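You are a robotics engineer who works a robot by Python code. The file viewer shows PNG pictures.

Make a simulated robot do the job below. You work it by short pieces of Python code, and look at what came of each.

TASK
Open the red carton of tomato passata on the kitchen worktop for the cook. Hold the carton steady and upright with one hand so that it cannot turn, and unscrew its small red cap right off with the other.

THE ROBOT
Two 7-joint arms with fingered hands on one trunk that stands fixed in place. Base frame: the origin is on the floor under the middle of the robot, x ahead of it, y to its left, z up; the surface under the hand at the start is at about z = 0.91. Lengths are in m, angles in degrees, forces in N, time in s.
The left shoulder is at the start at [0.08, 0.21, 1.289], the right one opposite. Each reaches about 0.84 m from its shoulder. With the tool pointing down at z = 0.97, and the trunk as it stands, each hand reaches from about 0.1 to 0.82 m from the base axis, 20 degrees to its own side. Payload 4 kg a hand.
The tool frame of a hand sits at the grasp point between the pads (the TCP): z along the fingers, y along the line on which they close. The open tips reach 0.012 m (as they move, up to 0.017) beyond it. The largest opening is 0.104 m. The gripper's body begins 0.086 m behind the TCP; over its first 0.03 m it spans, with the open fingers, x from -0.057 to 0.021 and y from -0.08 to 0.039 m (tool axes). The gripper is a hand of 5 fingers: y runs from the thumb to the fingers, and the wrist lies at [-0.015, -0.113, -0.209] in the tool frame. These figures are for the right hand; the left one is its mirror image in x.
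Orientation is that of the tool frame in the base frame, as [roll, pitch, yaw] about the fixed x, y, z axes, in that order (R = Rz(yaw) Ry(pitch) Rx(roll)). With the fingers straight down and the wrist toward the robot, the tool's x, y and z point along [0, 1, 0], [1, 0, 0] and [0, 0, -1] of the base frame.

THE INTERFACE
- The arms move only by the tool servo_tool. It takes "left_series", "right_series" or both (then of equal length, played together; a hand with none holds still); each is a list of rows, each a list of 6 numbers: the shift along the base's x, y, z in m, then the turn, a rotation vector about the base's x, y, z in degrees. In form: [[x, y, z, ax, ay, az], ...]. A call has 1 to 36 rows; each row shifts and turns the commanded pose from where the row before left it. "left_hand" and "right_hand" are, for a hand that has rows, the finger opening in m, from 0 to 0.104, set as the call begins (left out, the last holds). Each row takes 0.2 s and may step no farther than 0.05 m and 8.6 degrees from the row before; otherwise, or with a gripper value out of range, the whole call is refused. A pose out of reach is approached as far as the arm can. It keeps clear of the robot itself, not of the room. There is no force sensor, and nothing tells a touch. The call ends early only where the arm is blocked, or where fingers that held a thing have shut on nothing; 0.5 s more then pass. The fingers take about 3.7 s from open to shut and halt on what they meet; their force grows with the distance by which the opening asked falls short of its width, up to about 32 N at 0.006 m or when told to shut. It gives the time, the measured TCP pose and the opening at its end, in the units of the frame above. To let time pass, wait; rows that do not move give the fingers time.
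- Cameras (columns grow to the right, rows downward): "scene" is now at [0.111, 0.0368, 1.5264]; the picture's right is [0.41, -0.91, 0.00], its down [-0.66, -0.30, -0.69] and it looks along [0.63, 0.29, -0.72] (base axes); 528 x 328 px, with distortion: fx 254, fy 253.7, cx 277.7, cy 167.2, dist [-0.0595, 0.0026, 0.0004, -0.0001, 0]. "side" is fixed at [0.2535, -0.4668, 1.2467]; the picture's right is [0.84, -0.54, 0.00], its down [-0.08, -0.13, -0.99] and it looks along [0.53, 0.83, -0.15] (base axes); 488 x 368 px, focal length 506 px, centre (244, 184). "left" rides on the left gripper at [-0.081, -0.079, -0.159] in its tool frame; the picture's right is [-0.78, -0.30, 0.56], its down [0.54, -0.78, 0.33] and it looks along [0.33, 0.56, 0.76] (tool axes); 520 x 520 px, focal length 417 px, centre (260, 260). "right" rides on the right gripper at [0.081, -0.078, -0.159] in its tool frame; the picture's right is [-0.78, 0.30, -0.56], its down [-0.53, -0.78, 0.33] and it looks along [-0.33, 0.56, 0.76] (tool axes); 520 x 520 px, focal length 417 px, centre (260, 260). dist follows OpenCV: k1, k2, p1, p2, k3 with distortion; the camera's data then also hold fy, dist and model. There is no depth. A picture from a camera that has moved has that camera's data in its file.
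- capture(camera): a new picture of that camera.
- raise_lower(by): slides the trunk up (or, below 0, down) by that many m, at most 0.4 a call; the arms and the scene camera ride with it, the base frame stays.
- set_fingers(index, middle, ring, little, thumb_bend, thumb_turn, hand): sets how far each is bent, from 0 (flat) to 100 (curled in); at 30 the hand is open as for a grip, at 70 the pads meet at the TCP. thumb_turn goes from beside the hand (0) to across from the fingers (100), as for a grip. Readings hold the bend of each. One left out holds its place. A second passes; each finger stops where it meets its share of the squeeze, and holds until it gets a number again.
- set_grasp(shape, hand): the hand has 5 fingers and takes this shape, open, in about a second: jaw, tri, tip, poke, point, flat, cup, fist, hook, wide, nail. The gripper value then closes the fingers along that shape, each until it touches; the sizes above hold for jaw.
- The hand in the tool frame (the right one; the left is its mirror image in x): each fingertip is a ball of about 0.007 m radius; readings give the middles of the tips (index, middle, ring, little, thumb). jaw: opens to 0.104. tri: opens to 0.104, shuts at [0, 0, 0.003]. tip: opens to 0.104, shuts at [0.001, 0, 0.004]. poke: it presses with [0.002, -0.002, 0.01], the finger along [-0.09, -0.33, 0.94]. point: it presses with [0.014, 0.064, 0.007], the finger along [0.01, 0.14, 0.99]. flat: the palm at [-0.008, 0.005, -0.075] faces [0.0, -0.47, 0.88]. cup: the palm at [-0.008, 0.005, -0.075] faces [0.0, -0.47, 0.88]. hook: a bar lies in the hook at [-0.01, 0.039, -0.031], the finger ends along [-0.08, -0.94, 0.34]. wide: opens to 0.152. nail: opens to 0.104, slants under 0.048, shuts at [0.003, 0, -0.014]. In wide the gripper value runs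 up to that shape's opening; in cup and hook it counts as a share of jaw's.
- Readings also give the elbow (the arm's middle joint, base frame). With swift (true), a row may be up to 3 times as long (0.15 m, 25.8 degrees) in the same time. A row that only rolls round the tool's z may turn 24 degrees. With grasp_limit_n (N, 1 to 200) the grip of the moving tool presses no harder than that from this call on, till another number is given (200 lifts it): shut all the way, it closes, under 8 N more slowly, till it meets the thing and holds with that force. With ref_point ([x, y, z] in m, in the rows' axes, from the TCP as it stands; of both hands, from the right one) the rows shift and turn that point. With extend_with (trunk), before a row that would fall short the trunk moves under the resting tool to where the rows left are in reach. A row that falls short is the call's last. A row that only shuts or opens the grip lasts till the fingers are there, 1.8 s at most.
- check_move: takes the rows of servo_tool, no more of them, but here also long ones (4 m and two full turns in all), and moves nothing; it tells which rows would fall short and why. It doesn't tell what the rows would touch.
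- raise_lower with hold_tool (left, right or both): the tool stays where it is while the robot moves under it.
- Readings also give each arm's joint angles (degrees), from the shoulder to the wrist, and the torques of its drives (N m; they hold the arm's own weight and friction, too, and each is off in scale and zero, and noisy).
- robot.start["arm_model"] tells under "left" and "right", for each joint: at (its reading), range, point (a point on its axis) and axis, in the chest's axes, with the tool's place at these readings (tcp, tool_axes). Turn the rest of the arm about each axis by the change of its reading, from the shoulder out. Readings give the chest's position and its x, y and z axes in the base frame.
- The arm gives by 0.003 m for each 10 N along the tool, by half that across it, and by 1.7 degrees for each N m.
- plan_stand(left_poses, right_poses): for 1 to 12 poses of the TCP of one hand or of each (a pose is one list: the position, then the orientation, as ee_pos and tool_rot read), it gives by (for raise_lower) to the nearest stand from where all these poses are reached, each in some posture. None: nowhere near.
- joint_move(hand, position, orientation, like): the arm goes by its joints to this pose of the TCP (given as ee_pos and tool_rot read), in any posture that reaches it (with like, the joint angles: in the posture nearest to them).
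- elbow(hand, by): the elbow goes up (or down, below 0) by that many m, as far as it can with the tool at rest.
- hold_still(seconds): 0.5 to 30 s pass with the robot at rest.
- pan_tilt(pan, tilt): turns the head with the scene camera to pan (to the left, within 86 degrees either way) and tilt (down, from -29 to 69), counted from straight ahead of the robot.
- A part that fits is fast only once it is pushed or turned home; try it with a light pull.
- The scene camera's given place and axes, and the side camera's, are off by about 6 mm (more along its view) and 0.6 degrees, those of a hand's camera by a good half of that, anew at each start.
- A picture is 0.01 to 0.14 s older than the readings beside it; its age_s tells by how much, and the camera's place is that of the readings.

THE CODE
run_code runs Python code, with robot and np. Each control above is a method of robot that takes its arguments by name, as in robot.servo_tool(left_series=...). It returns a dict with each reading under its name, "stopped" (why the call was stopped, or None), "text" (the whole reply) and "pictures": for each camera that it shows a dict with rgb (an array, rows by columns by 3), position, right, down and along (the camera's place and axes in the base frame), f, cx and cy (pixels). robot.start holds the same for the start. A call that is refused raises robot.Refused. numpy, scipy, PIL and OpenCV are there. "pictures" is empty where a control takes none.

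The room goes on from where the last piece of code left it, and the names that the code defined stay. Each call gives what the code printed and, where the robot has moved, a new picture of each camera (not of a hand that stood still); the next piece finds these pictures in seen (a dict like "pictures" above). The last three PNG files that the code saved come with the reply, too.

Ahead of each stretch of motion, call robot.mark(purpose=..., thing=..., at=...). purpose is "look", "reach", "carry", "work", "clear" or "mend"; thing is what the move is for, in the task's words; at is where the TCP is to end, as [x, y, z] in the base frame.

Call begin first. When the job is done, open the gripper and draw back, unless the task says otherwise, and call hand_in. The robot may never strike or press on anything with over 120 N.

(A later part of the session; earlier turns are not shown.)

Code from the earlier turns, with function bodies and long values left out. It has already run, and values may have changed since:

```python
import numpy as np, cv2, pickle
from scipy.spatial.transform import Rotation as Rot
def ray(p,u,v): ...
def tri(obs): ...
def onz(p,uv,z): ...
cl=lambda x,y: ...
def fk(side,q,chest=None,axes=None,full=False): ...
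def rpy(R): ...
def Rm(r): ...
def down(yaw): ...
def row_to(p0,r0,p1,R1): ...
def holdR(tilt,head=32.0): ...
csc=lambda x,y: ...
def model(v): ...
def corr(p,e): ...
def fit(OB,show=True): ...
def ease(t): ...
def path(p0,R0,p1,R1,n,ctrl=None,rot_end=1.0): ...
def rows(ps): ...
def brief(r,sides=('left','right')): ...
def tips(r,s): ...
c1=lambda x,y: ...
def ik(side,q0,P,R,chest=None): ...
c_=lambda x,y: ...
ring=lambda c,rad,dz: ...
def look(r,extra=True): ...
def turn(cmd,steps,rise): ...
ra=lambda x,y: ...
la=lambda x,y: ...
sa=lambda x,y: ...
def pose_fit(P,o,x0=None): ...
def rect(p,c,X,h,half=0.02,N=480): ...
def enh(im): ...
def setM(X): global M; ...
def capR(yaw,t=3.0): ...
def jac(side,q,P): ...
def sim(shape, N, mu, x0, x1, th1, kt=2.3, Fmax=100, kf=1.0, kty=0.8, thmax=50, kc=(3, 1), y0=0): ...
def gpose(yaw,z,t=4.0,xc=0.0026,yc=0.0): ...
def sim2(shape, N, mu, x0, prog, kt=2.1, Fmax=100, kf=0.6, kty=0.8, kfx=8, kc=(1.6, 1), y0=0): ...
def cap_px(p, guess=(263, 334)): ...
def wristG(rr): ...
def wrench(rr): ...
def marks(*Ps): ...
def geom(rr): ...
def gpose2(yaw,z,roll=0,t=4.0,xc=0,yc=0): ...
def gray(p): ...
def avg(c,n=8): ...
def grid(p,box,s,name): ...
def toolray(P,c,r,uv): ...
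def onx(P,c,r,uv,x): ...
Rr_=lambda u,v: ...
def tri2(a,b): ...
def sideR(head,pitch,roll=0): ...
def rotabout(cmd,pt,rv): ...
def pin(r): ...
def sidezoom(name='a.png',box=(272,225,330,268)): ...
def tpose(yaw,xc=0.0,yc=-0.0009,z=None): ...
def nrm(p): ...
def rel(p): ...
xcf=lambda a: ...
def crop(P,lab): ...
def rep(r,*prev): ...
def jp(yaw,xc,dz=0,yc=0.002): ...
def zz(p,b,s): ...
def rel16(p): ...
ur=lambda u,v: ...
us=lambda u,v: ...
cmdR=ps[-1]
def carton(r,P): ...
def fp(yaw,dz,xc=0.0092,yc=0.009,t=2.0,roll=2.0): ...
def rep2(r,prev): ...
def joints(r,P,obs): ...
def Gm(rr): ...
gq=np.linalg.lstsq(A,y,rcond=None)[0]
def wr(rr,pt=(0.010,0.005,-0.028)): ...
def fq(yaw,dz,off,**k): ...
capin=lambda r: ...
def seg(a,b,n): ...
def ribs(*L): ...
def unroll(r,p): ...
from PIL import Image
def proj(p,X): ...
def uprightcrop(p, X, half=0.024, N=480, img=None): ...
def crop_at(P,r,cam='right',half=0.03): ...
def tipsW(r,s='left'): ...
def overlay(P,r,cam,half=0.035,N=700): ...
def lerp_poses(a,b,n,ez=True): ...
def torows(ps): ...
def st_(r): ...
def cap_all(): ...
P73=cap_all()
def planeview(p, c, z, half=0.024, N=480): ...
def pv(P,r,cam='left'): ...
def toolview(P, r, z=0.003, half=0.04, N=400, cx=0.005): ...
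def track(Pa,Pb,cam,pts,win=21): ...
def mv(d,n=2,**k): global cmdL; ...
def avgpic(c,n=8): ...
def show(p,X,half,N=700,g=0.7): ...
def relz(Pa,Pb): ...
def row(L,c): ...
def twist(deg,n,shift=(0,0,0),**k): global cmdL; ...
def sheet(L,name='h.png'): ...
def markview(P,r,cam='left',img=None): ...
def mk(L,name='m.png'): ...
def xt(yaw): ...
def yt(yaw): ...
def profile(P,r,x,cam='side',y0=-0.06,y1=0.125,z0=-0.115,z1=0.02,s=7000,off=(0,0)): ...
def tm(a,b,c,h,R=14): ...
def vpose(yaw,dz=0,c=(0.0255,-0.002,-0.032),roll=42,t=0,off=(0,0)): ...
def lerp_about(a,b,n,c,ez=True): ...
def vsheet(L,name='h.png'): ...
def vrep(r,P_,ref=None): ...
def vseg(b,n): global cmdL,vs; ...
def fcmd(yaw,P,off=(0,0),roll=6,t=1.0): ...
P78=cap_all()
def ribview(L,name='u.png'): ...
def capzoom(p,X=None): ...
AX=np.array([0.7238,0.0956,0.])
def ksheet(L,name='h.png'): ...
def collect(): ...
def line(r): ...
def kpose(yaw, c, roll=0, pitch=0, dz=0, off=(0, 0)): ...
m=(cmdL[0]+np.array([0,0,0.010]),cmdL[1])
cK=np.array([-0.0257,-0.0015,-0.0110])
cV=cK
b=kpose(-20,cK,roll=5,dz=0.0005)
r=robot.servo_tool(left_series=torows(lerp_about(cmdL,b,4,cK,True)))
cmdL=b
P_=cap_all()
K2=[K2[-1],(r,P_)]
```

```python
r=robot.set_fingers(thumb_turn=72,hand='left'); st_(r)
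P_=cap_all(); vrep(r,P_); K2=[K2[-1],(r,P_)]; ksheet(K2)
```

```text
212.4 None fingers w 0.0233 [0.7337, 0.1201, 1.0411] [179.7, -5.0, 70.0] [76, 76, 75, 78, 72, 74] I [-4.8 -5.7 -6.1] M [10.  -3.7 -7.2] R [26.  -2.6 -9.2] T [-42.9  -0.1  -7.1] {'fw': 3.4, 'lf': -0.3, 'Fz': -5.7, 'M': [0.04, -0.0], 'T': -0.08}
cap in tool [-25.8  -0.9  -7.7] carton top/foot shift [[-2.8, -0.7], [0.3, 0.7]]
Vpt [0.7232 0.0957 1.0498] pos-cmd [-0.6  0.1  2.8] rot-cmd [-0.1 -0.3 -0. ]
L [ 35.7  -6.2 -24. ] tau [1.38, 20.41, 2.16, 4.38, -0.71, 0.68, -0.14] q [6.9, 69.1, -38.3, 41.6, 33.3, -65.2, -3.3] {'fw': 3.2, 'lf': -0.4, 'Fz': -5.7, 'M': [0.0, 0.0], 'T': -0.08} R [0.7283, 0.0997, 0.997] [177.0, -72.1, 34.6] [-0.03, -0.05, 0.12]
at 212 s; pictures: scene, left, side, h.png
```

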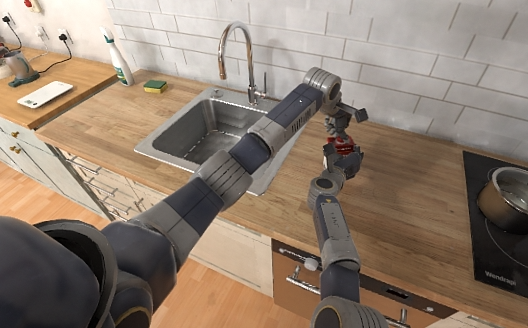

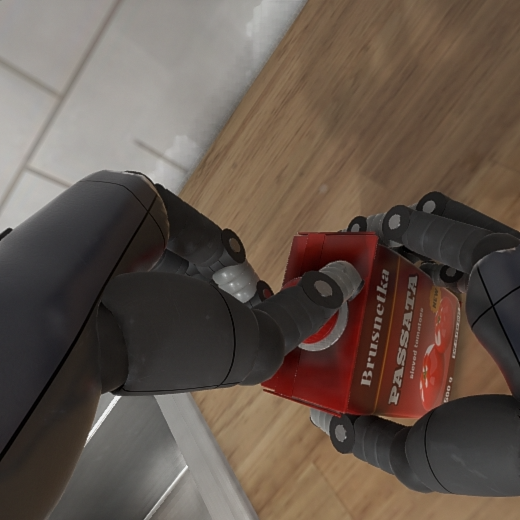

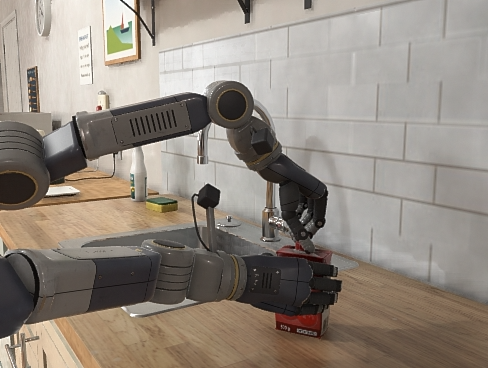

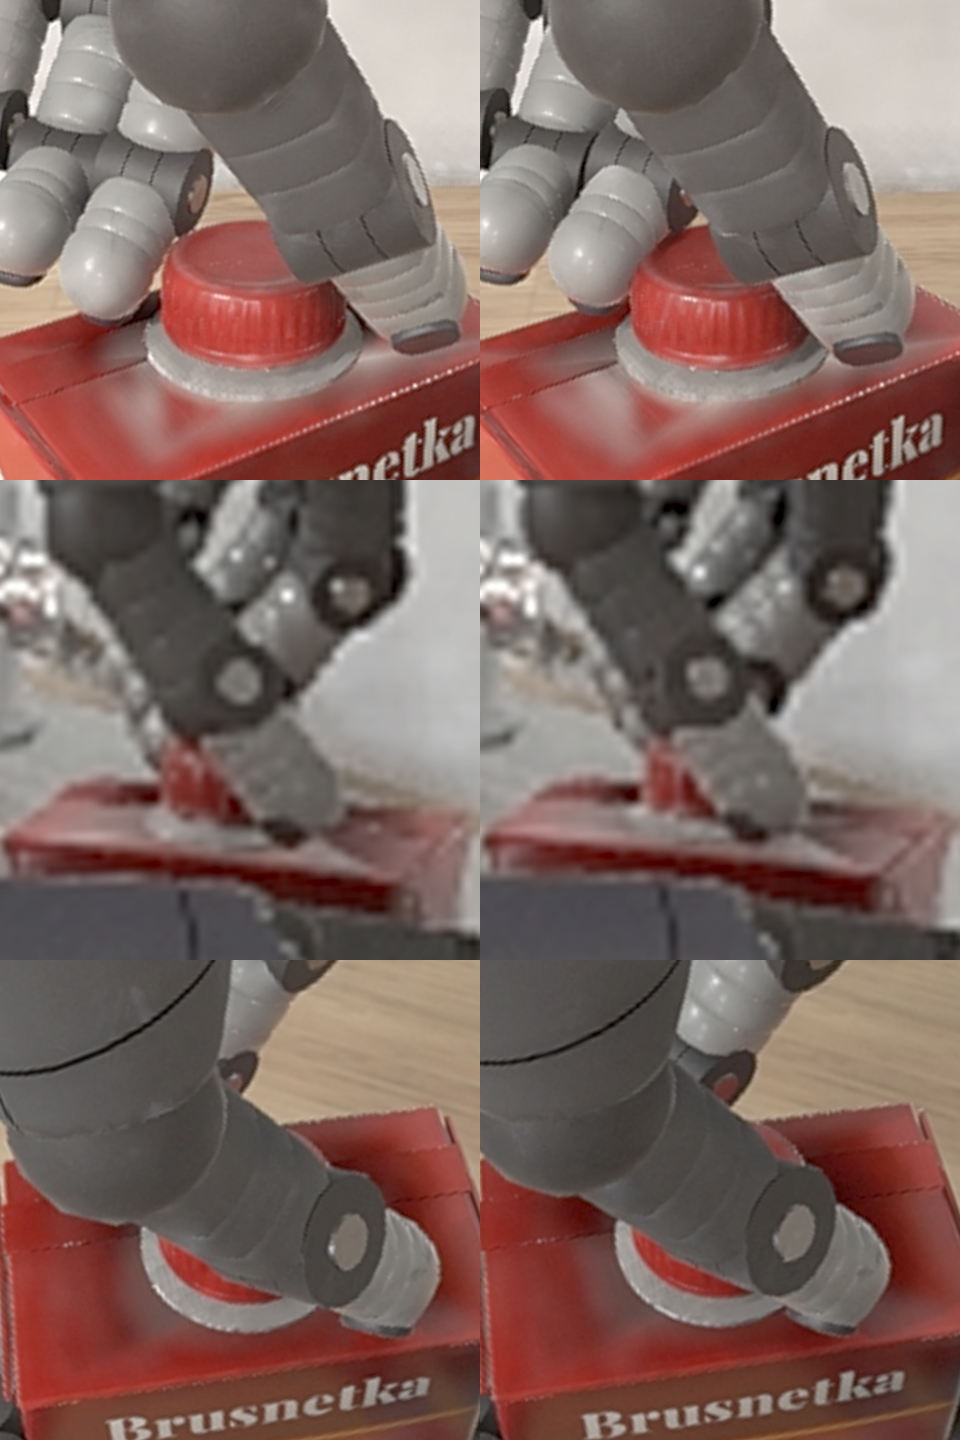

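```python
robot.mark(purpose='work',thing='small red cap',at=cmdL[0].round(4).tolist())
r=mv(-0.0015*xt(-20)+[0,0,-0.003],1)
r=robot.set_fingers(thumb_turn=86,hand='left'); st_(r)
P_=cap_all(); vrep(r,P_); K2=[K2[-1],(r,P_)]; ksheet(K2)
```

```text
212.8 None fingers w 0.0234 [0.7335, 0.1182, 1.0411] [179.5, -5.0, 69.9] [76, 76, 75, 78, 72, 74] I [-5.7 -6.3 -6.4] M [10.  -3.7 -7.2] R [26.  -2.6 -9.2] T [-42.9  -0.1  -7.1] {'fw': 4.4, 'lf': -2.8, 'Fz': -10.7, 'M': [0.0, 0.02], 'T': -0.11}
   cmd [0.7338 0.1186 1.0353]
213.8 None fingers w 0.0216 [0.7326, 0.1182, 1.041] [179.5, -5.1, 69.8] [76, 76, 75, 78, 74, 79] I [-4.7 -5.9 -6.8] M [10.  -3.7 -7.2] R [26.  -2.6 -9.2] T [-41.5   0.4  -6.4] {'fw': 6.0, 'lf': -3.4, 'Fz': -14.1, 'M': [-0.08, 0.0], 'T': 0.02}
cap in tool [-23.7  -0.4  -7.6] carton top/foot shift [[-2.1, 0.0], [0.0, 0.7]]
Vpt [0.7219 0.0938 1.0497] pos-cmd [-1.2 -0.4  5.7] rot-cmd [-0.1 -0.5 -0.2]
L [ 35.7  -6.2 -24. ] tau [1.23, 15.25, 1.38, 2.24, -0.45, 0.62, 0.0] q [6.7, 69.2, -38.3, 41.5, 33.3, -65.1, -3.5] {'fw': 5.4, 'lf': -3.4, 'Fz': -13.5, 'M': [-0.17, 0.02], 'T': 0.02} R [0.7284, 0.0997, 0.9971] [176.7, -72.2, 35.2] [0.05, -0.05, 0.06]
at 214 s; pictures: scene, side, h.png
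```

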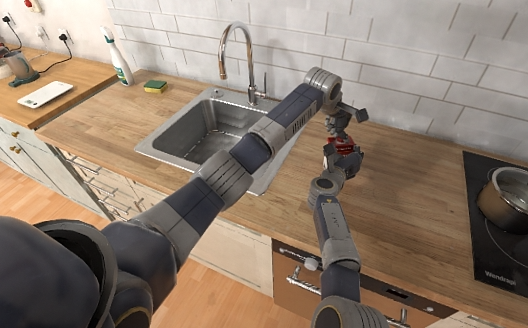

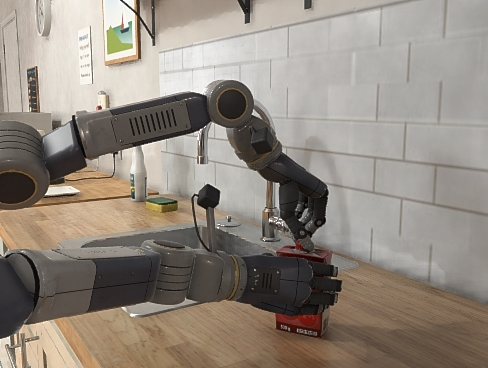

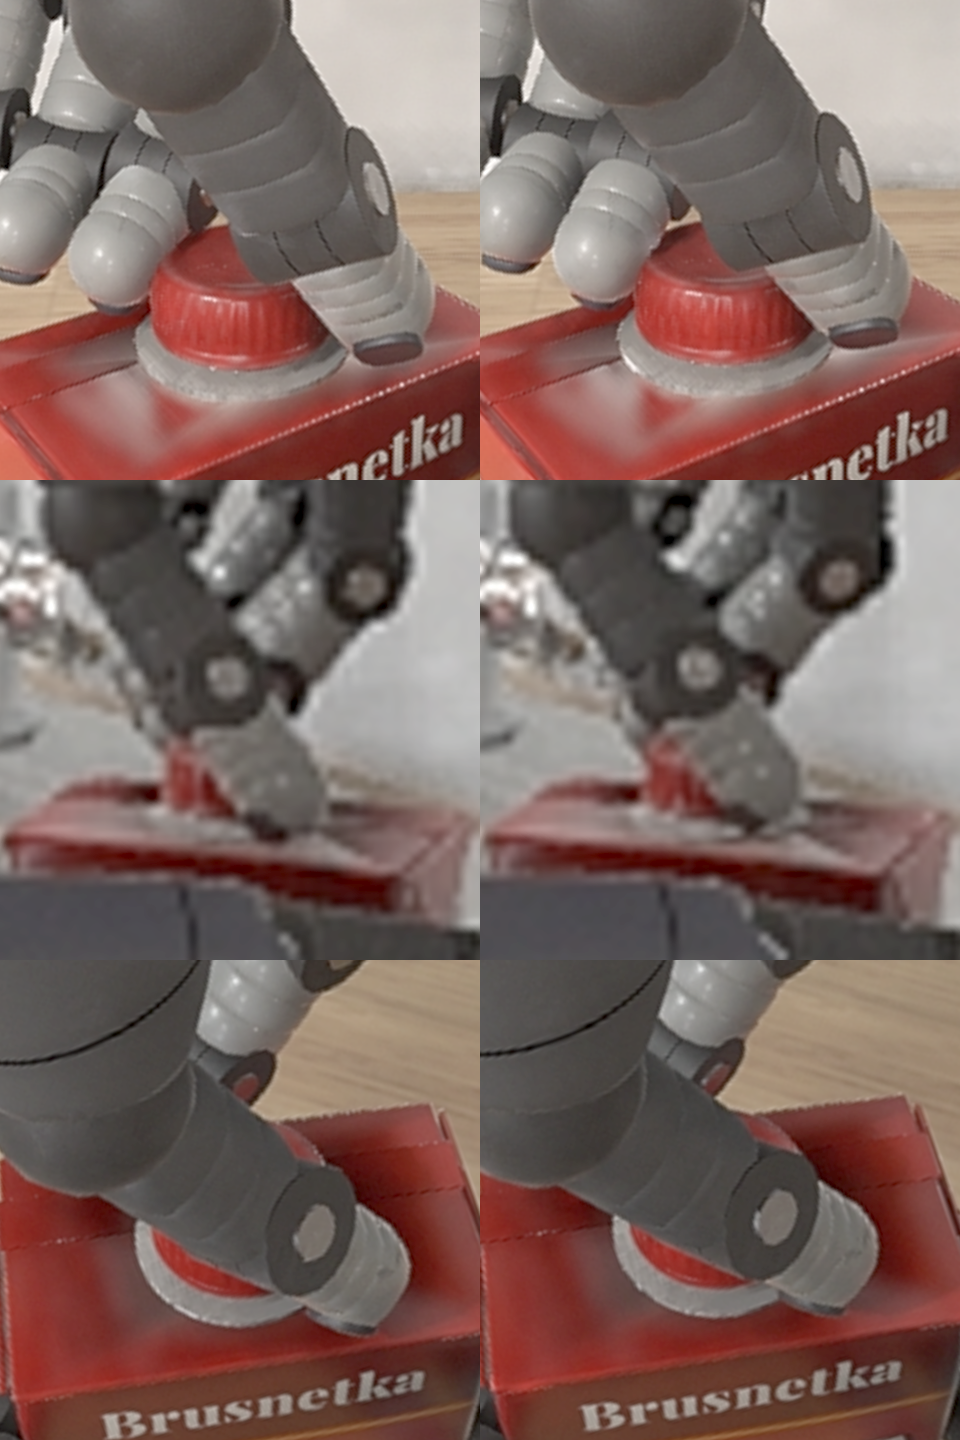

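```python
r=mv(-0.001*xt(-20)+[0,0,-0.003],1)
r=robot.set_fingers(thumb_turn=100,hand='left'); st_(r)
P_=cap_all(); vrep(r,P_); K2=[K2[-1],(r,P_)]; ksheet(K2)
```

```text
214.4 None fingers w 0.0217 [0.7327, 0.1177, 1.0408] [179.4, -5.2, 69.6] [76, 76, 75, 78, 76, 79] I [-5.  -5.6 -7.9] M [10.  -3.7 -7.2] R [26.  -2.6 -9.2] T [-41.    1.3  -7.2] {'fw': 7.2, 'lf': -6.9, 'Fz': -19.9, 'M': [-0.05, 0.03], 'T': 0.02}
   cmd [0.7334 0.1177 1.0323]
215.4 None fingers w 0.023 [0.7347, 0.1155, 1.0417] [179.1, -5.0, 69.8] [77, 76, 75, 78, 74, 79] I [-4.7 -8.3 -6. ] M [10.  -3.7 -7.2] R [26.  -2.6 -9.2] T [-41.9  -1.5  -7. ] {'fw': 4.6, 'lf': -5.1, 'Fz': -19.8, 'M': [0.01, -0.0], 'T': 0.1}
cap in tool [-21.9  -3.3  -6.8] carton top/foot shift [[-0.7, -2.1], [0.0, 0.0]]
Vpt [0.724  0.0912 1.0504] pos-cmd [ 1.3 -2.2  9.4] rot-cmd [-0.3 -0.8 -0.3]
L [ 35.7  -6.2 -24. ] tau [-0.32, 11.88, 0.39, 0.76, -0.19, -0.01, 0.07] q [6.6, 69.1, -38.1, 41.2, 33.4, -64.5, -3.7] {'fw': 3.7, 'lf': -5.2, 'Fz': -19.1, 'M': [-0.14, 0.02], 'T': 0.19} R [0.728, 0.0983, 0.9967] [177.2, -72.2, 34.8] [-0.04, 0.02, 0.13]
at 215 s; pictures: scene, side, h.png
```

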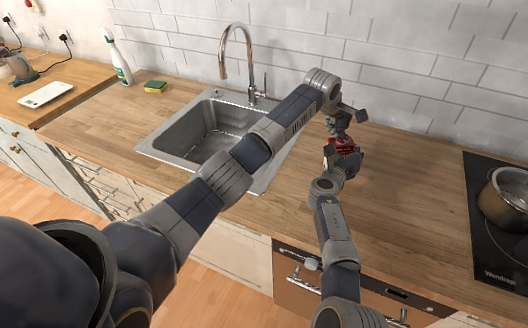

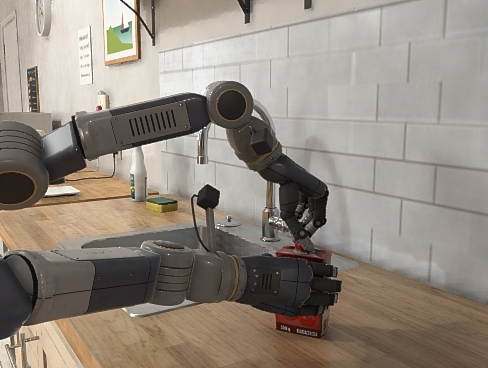

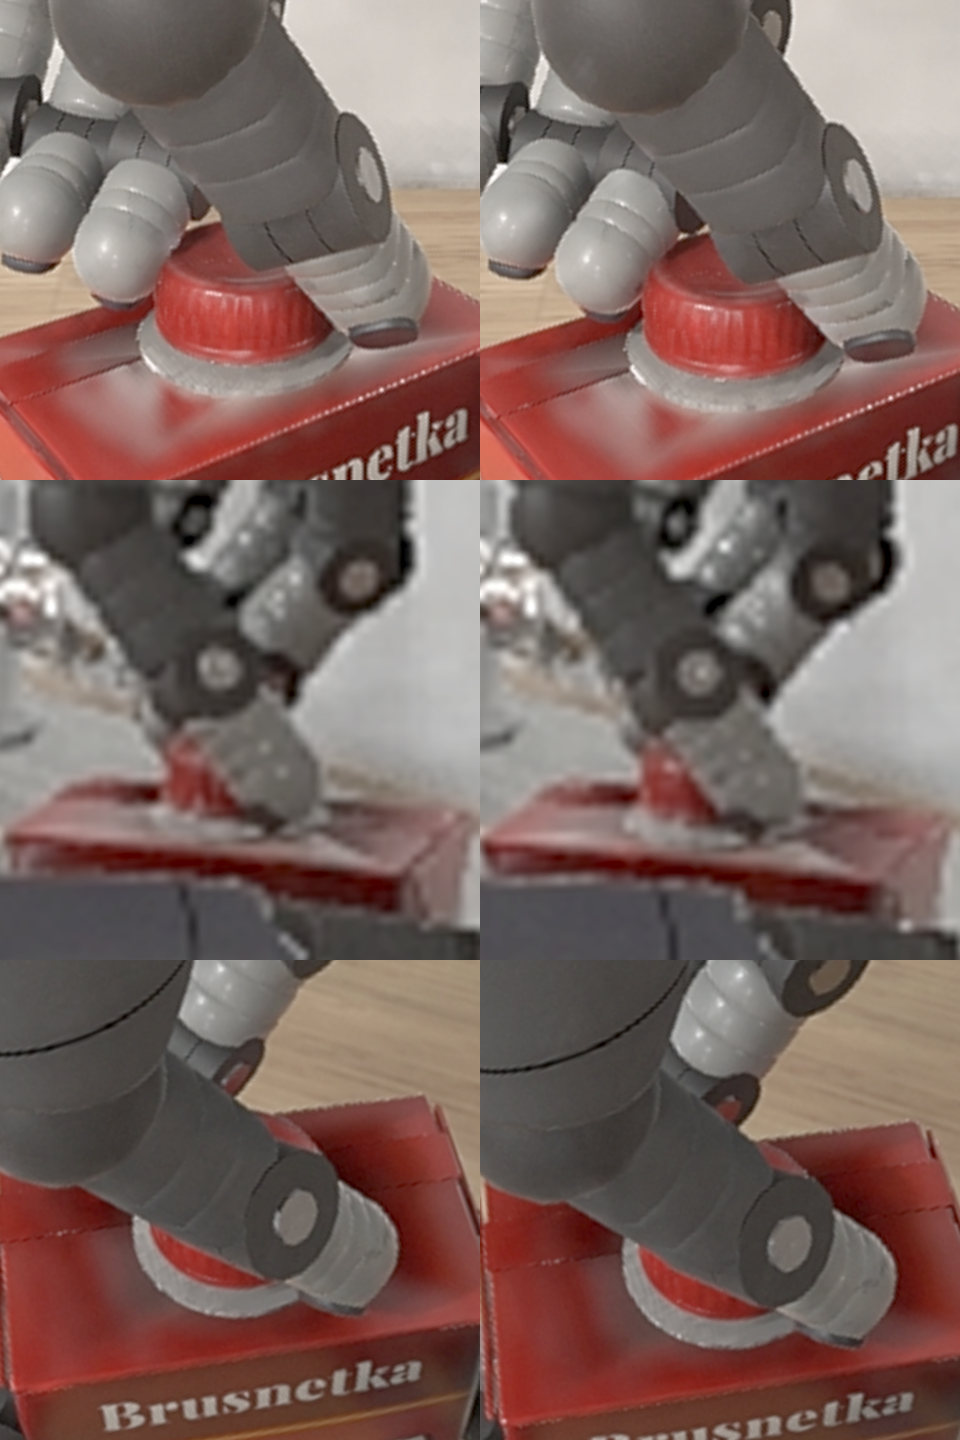

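```python
def res7(r):
    res=np.array(r['left_joint torques'])-Gm(r)@gq
    print('   res',res.round(2),'Rrot',Rot.from_matrix(Rm(r['right_tool_rot'])@cmdR[1].T).as_rotvec(degrees=True).round(2))
res7(r)
r=twist(16,3,shift=(0,0.001,0)); res7(r)
P_=cap_all(); vrep(r,P_); K2=[K2[-1],(r,P_)]; ksheet(K2)
```

```text
res [ -0.66 -11.39  -2.39  -5.74  -0.14  -0.85   0.02] Rrot [-0.61 -0.64  1.08]
216.5 None fingers w 0.0221 [0.7283, 0.1207, 1.0415] [179.2, -4.6, 85.4] [76, 76, 75, 78, 71, 79] I [-5.9 -5.1 -5.5] M [10.  -3.7 -7.2] R [26.  -2.6 -9.2] T [-42.5  -5.   -5.5] {'fw': 3.5, 'lf': -3.9, 'Fz': -21.6, 'M': [0.1, -0.01], 'T': 0.13}
    {'xc': -21.3, 'yc': 260.7, 'R': 266.2, 'phiB': -177.0, 'phiT': -5.0} cmd [0.727  0.1205 1.0323] R [0.7277, 0.098, 0.9966] [177.0, -72.2, 35.0] [-0.13, 0.12, 0.12]
   res [ -0.66 -12.37  -2.57  -6.7    0.41  -1.28   0.01] Rrot [-0.66 -0.67  1.09]
cap in tool [-24.9  -2.4  -7.1] carton top/foot shift [[-0.2, -2.3], [0.0, 0.0]]
Vpt [0.7245 0.0944 1.0504] pos-cmd [1.3 0.2 9.2] rot-cmd [-0.5 -0.8 -0.7]
L [ 35.7  -6.2 -24. ] tau [-0.32, 10.74, 0.19, -0.31, 0.0, -0.48, 0.06] q [5.3, 68.0, -39.9, 44.8, 22.3, -68.8, 17.3] {'fw': 3.4, 'lf': -4.9, 'Fz': -21.4, 'M': [-0.08, 0.02], 'T': 0.25} R [0.7277, 0.098, 0.9966] [177.0, -72.2, 35.0] [-0.13, 0.12, 0.12]
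at 216 s; pictures: scene, left, side, h.png
```

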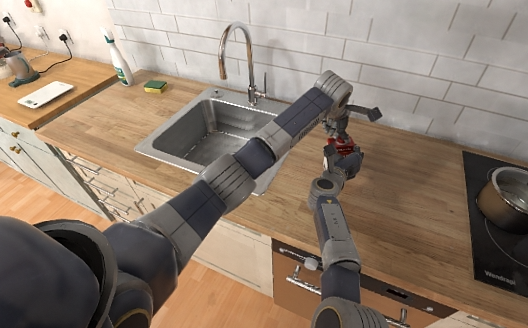

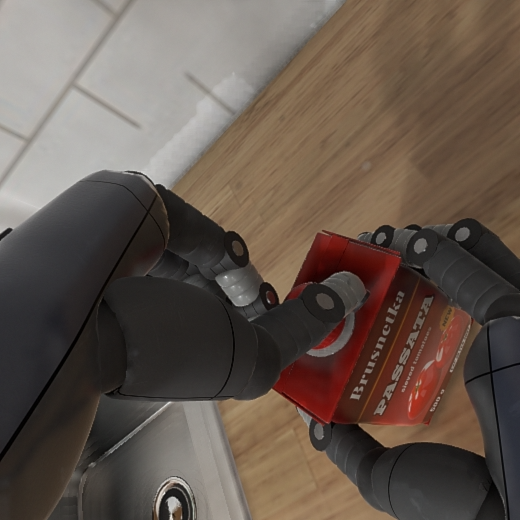

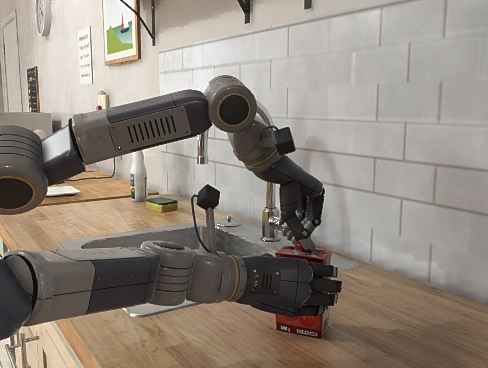

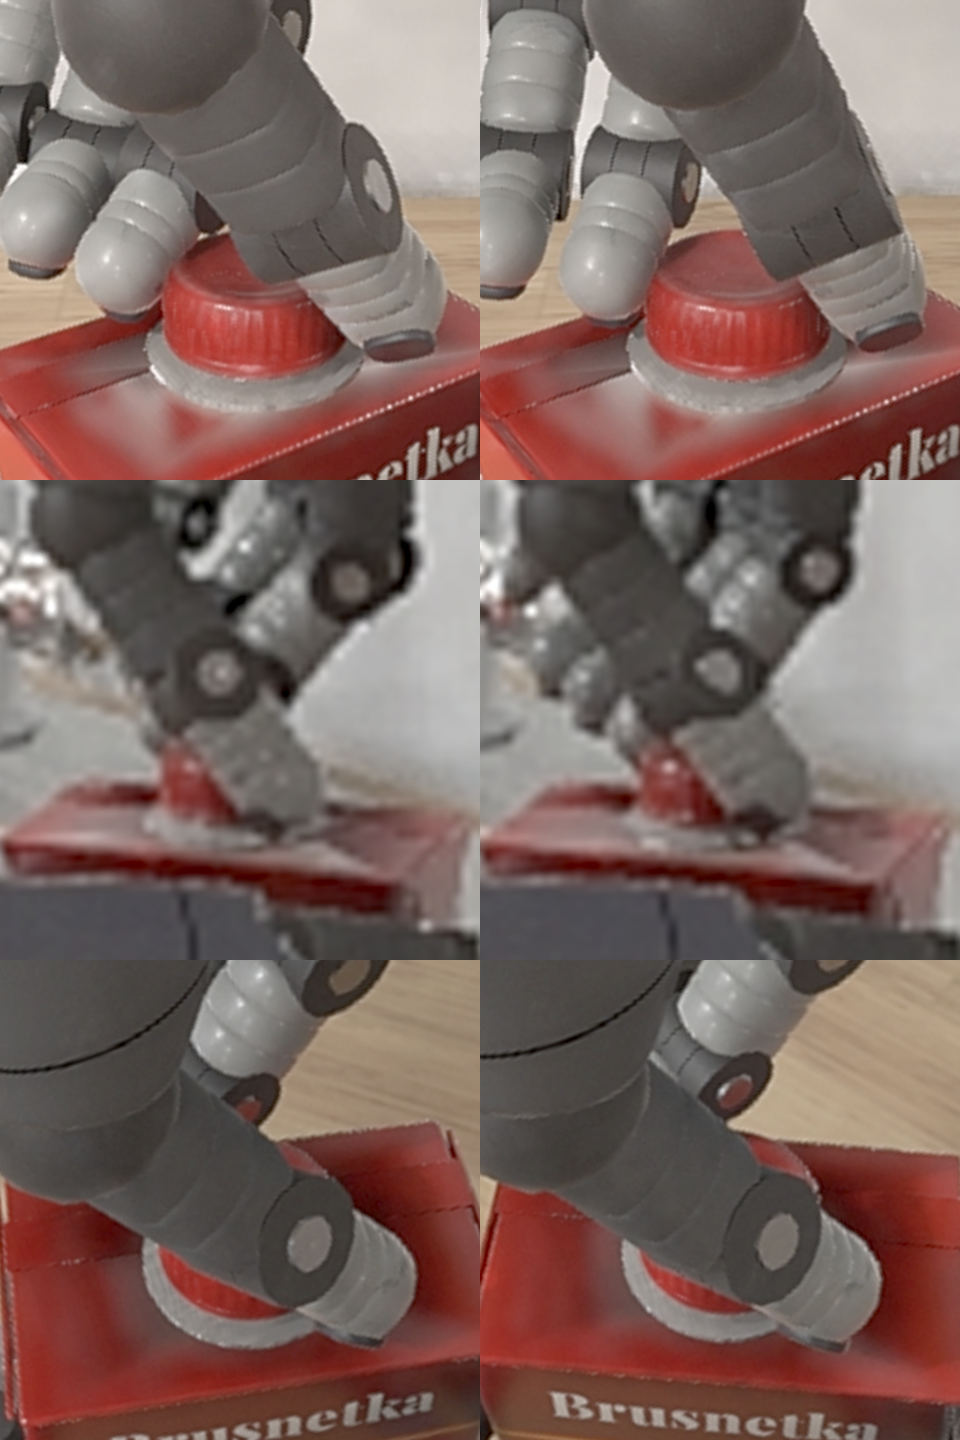

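```python
def tilt_twist(deg,droll,n,shift=(0,0,0),dpitch=0,**k):
    # twist about the cap axis, with roll (about tool y, >0 thumb side lower) and pitch about the cap
    global cmdL
    p0,R0_=cmdL; ps=[cmdL]; piv=p0+R0_@cV; piv[:2]=AX[:2]
    yh=R0_[:,1].copy(); yh[2]=0; yh/=np.linalg.norm(yh); xh=np.cross([0,0,1],yh)
    for i in range(1,n+1):
        s=i/n; Q=Rot.from_euler('z',deg*s,degrees=True).as_matrix()@Rot.from_rotvec(np.radians(droll*s)*yh-np.radians(dpitch*s)*xh).as_matrix()
        ps.append((piv+Q@(p0-piv)+np.array(shift)*s,Q@R0_))
    r=robot.servo_tool(left_series=torows(ps),**k); cmdL=ps[-1]; st_(r); res7(r); return r
r=tilt_twist(10,-3,2)
r=robot.set_fingers(thumb_bend=74,index=78,hand='left'); st_(r); res7(r)
P_=cap_all(); vrep(r,P_); K2=[K2[-1],(r,P_)]; ksheet(K2)
```

```text
217.2 None fingers w 0.022 [0.7247, 0.12, 1.0407] [179.2, -1.7, 95.4] [75, 76, 75, 78, 70, 79] I [-6.  -4.3 -4. ] M [10.  -3.7 -7.2] R [26.  -2.6 -9.2] T [-42.8  -8.3  -4. ] {'fw': 3.6, 'lf': -4.5, 'Fz': -23.6, 'M': [-0.15, 0.01], 'T': -0.04}
   res [ -0.62 -14.39  -2.18  -6.55   1.44  -1.16   0.02] Rrot [-0.8  -0.64  1.11]
218.5 None fingers w 0.0238 [0.7261, 0.1157, 1.0389] [179.1, -1.5, 95.7] [81, 76, 75, 78, 84, 91] I [ -5.6 -16.3 -15.9] M [10.3 -5.2 -7. ] R [26.  -2.6 -9.2] T [-20.7  17.8 -10.7] {'fw': 3.4, 'lf': 2.5, 'Fz': -15.8, 'M': [0.32, -0.03], 'T': 0.16}
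   res [ 2.17 -9.41 -1.77 -6.84 -1.12 -1.94 -0.32] Rrot [-0.75 -0.49  1.29]
cap in tool [-19.6  -4.2  -8.2] carton top/foot shift [[-4.0, 0.5], [-3.0, 1.7]]
Vpt [0.727  0.0897 1.0492] pos-cmd [ 3.4 -4.5  7.9] rot-cmd [-0.4 -0.9 -0.3]
L [ 35.7  -6.2 -24. ] tau [2.51, 13.65, 0.85, -0.43, -1.7, -1.18, -0.3] q [4.1, 67.1, -39.5, 46.0, 17.3, -71.3, 30.0] {'fw': 3.9, 'lf': 1.4, 'Fz': -16.4, 'M': [0.22, -0.02], 'T': 0.27} R [0.7279, 0.1011, 0.9969] [177.1, -72.0, 35.1] [-0.11, -0.94, 0.2]
at 218 s; pictures: scene, left, side, h.png
```

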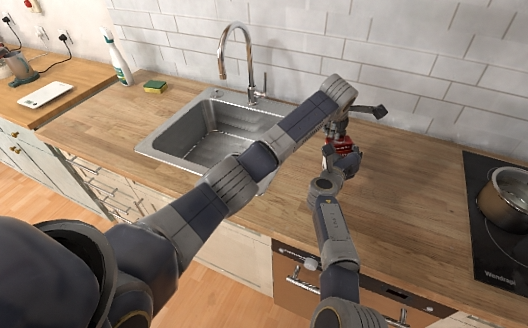

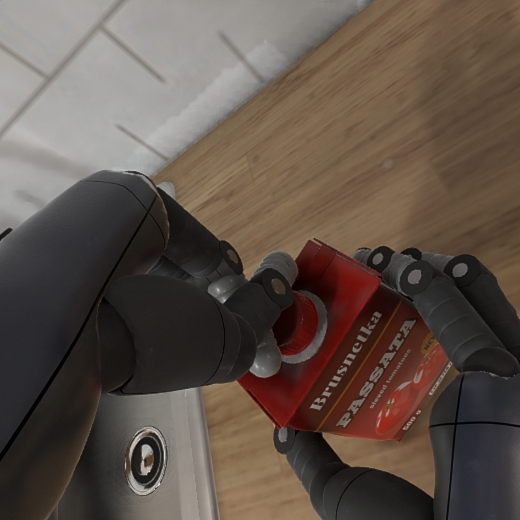

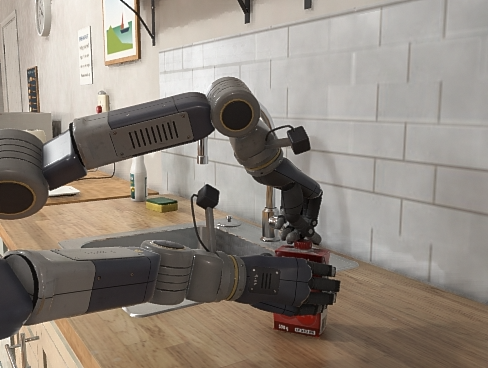

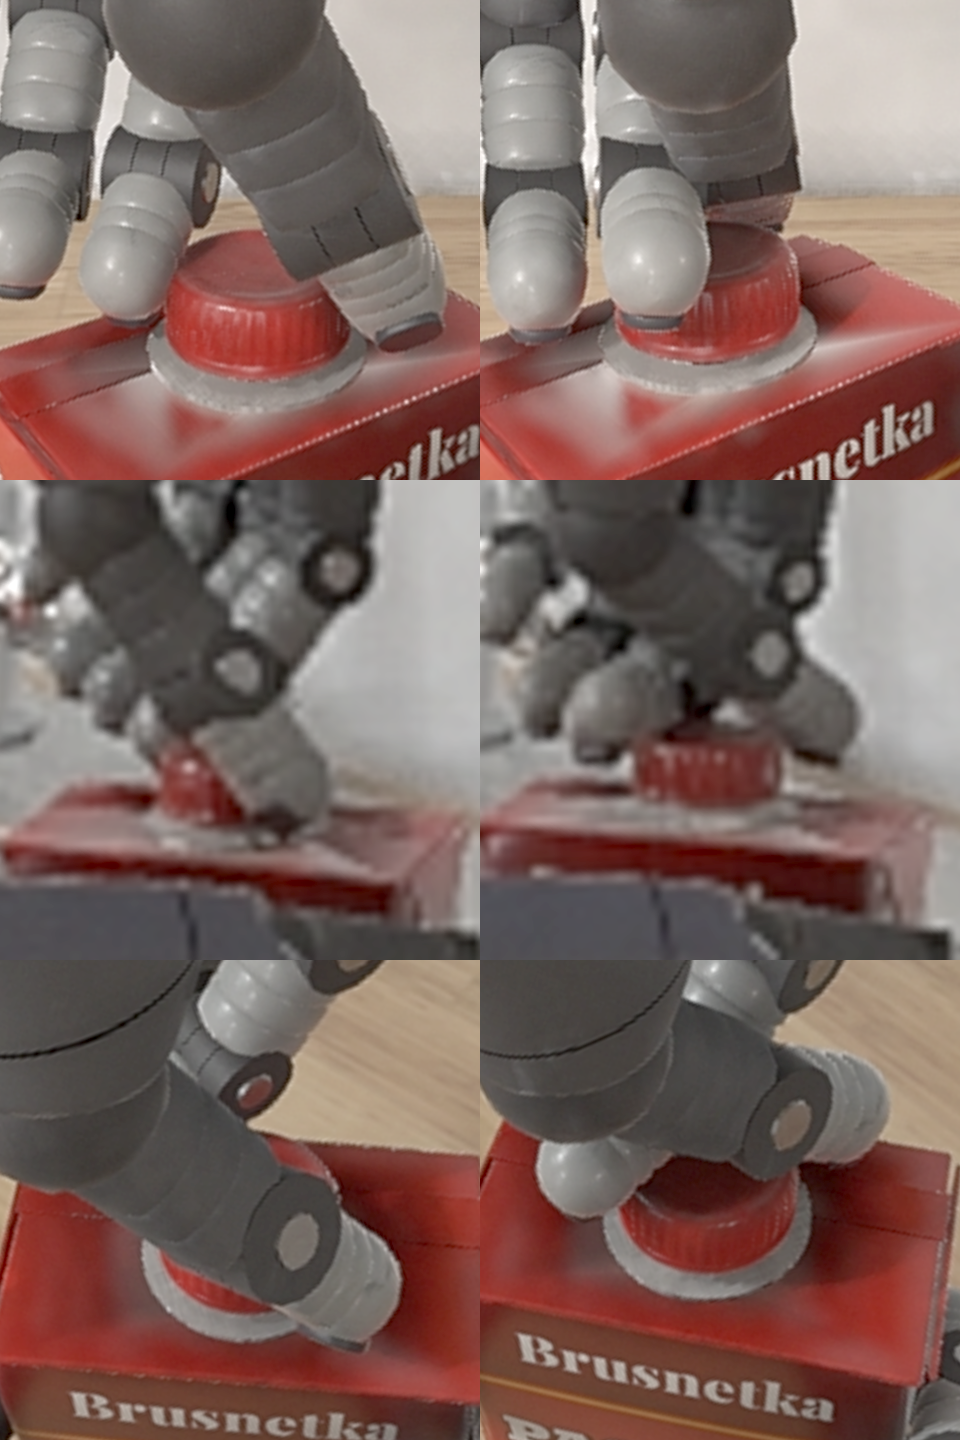

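```python
robot.mark(purpose='mend',thing='small red cap',at=(cmdL[0]+[0,0,0.032]).round(4).tolist())
r=mv([0,-0.002,0.032],4)
P_=cap_all(); vrep(r,P_); K2=[K2[0],(r,P_)]; ksheet(K2)
```

```text
219.8 None fingers w 0.0081 [0.7239, 0.1171, 1.0616] [179.7, -2.1, 96.1] [79, 76, 75, 78, 77, 94] I [ -3.8 -11.8 -10.7] M [10.3 -5.2 -7. ] R [26.  -2.6 -9.2] T [-16.8   4.4  -2. ] {'fw': -0.8, 'lf': 0.4, 'Fz': 1.0, 'M': [0.02, 0.01], 'T': -0.02}
   cmd [0.7227 0.1182 1.063 ]
cap in tool [-21.9  -2.5  14.3] carton top/foot shift [[-4.0, -2.3], [-0.7, 1.3]]
Vpt [0.7251 0.091  1.0716] pos-cmd [ 1.2 -1.1 -1.4] rot-cmd [ 0.1 -0.3  0.1]
L [ 35.7  -6.2 -24. ] tau [0.09, 23.95, 2.8, 6.13, -0.57, 0.66, -0.01] q [3.9, 69.4, -38.7, 47.0, 17.5, -75.6, 29.6] {'fw': -0.9, 'lf': 0.4, 'Fz': 0.9, 'M': [0.03, 0.01], 'T': -0.01} R [0.727, 0.1003, 0.9962] [178.4, -72.3, 33.5] [-0.3, -0.38, -0.02]
at 220 s; pictures: scene, left, side, h.png
```

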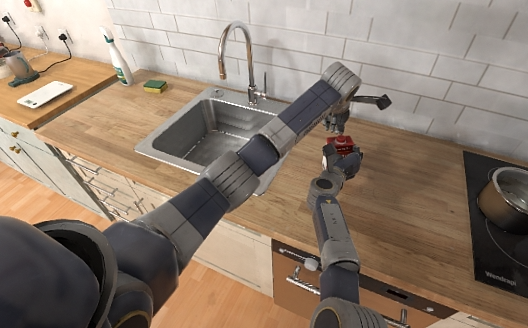

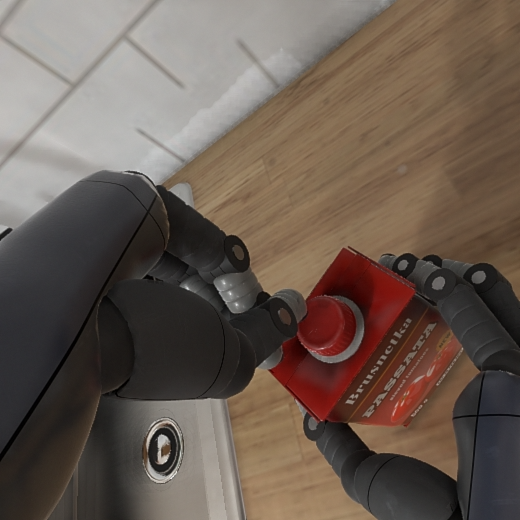

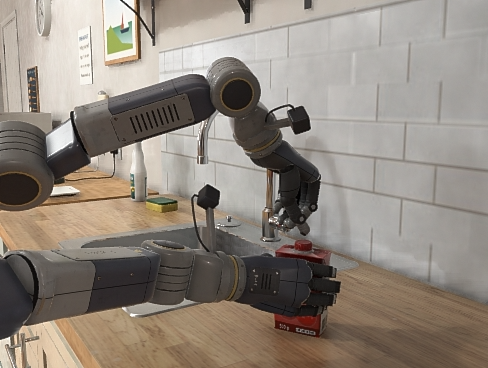

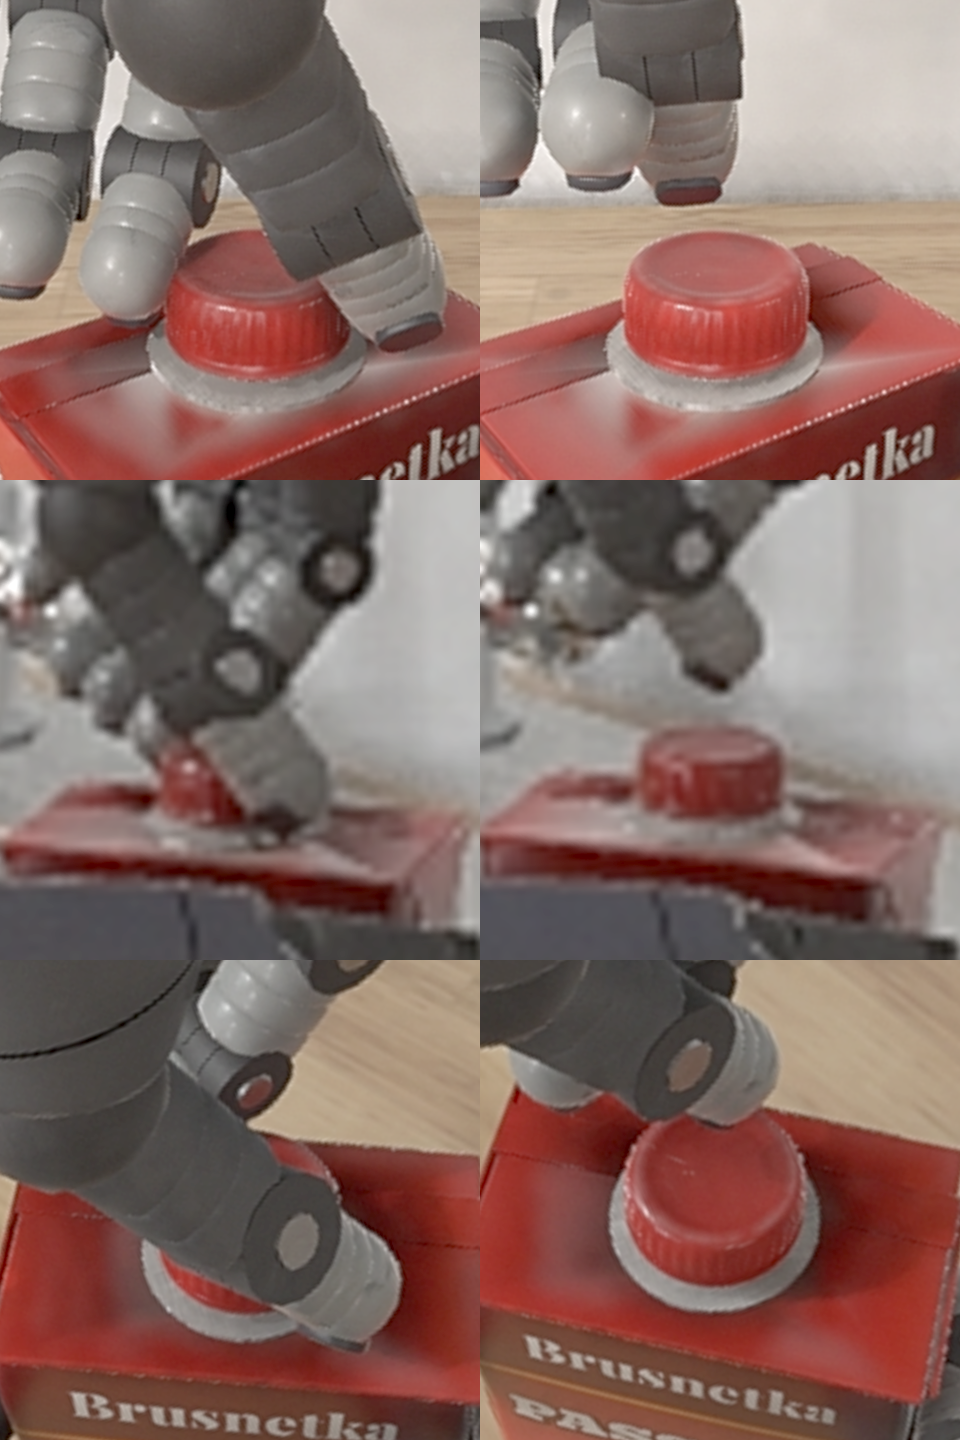

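```python
pl=avgpic('left',8); pr=avgpic('right',8)
P219={'left':pl,'right':pr,'side':P_['side']}; r219=r
Image.fromarray(np.hstack([capzoom(P73['left']),capzoom(P78['left']),capzoom(pl)])).save('z.png')
ribview([(None,P73),(None,P78),(None,P219)])
```

```text
at 220 s; pictures: z.png, u.png
```

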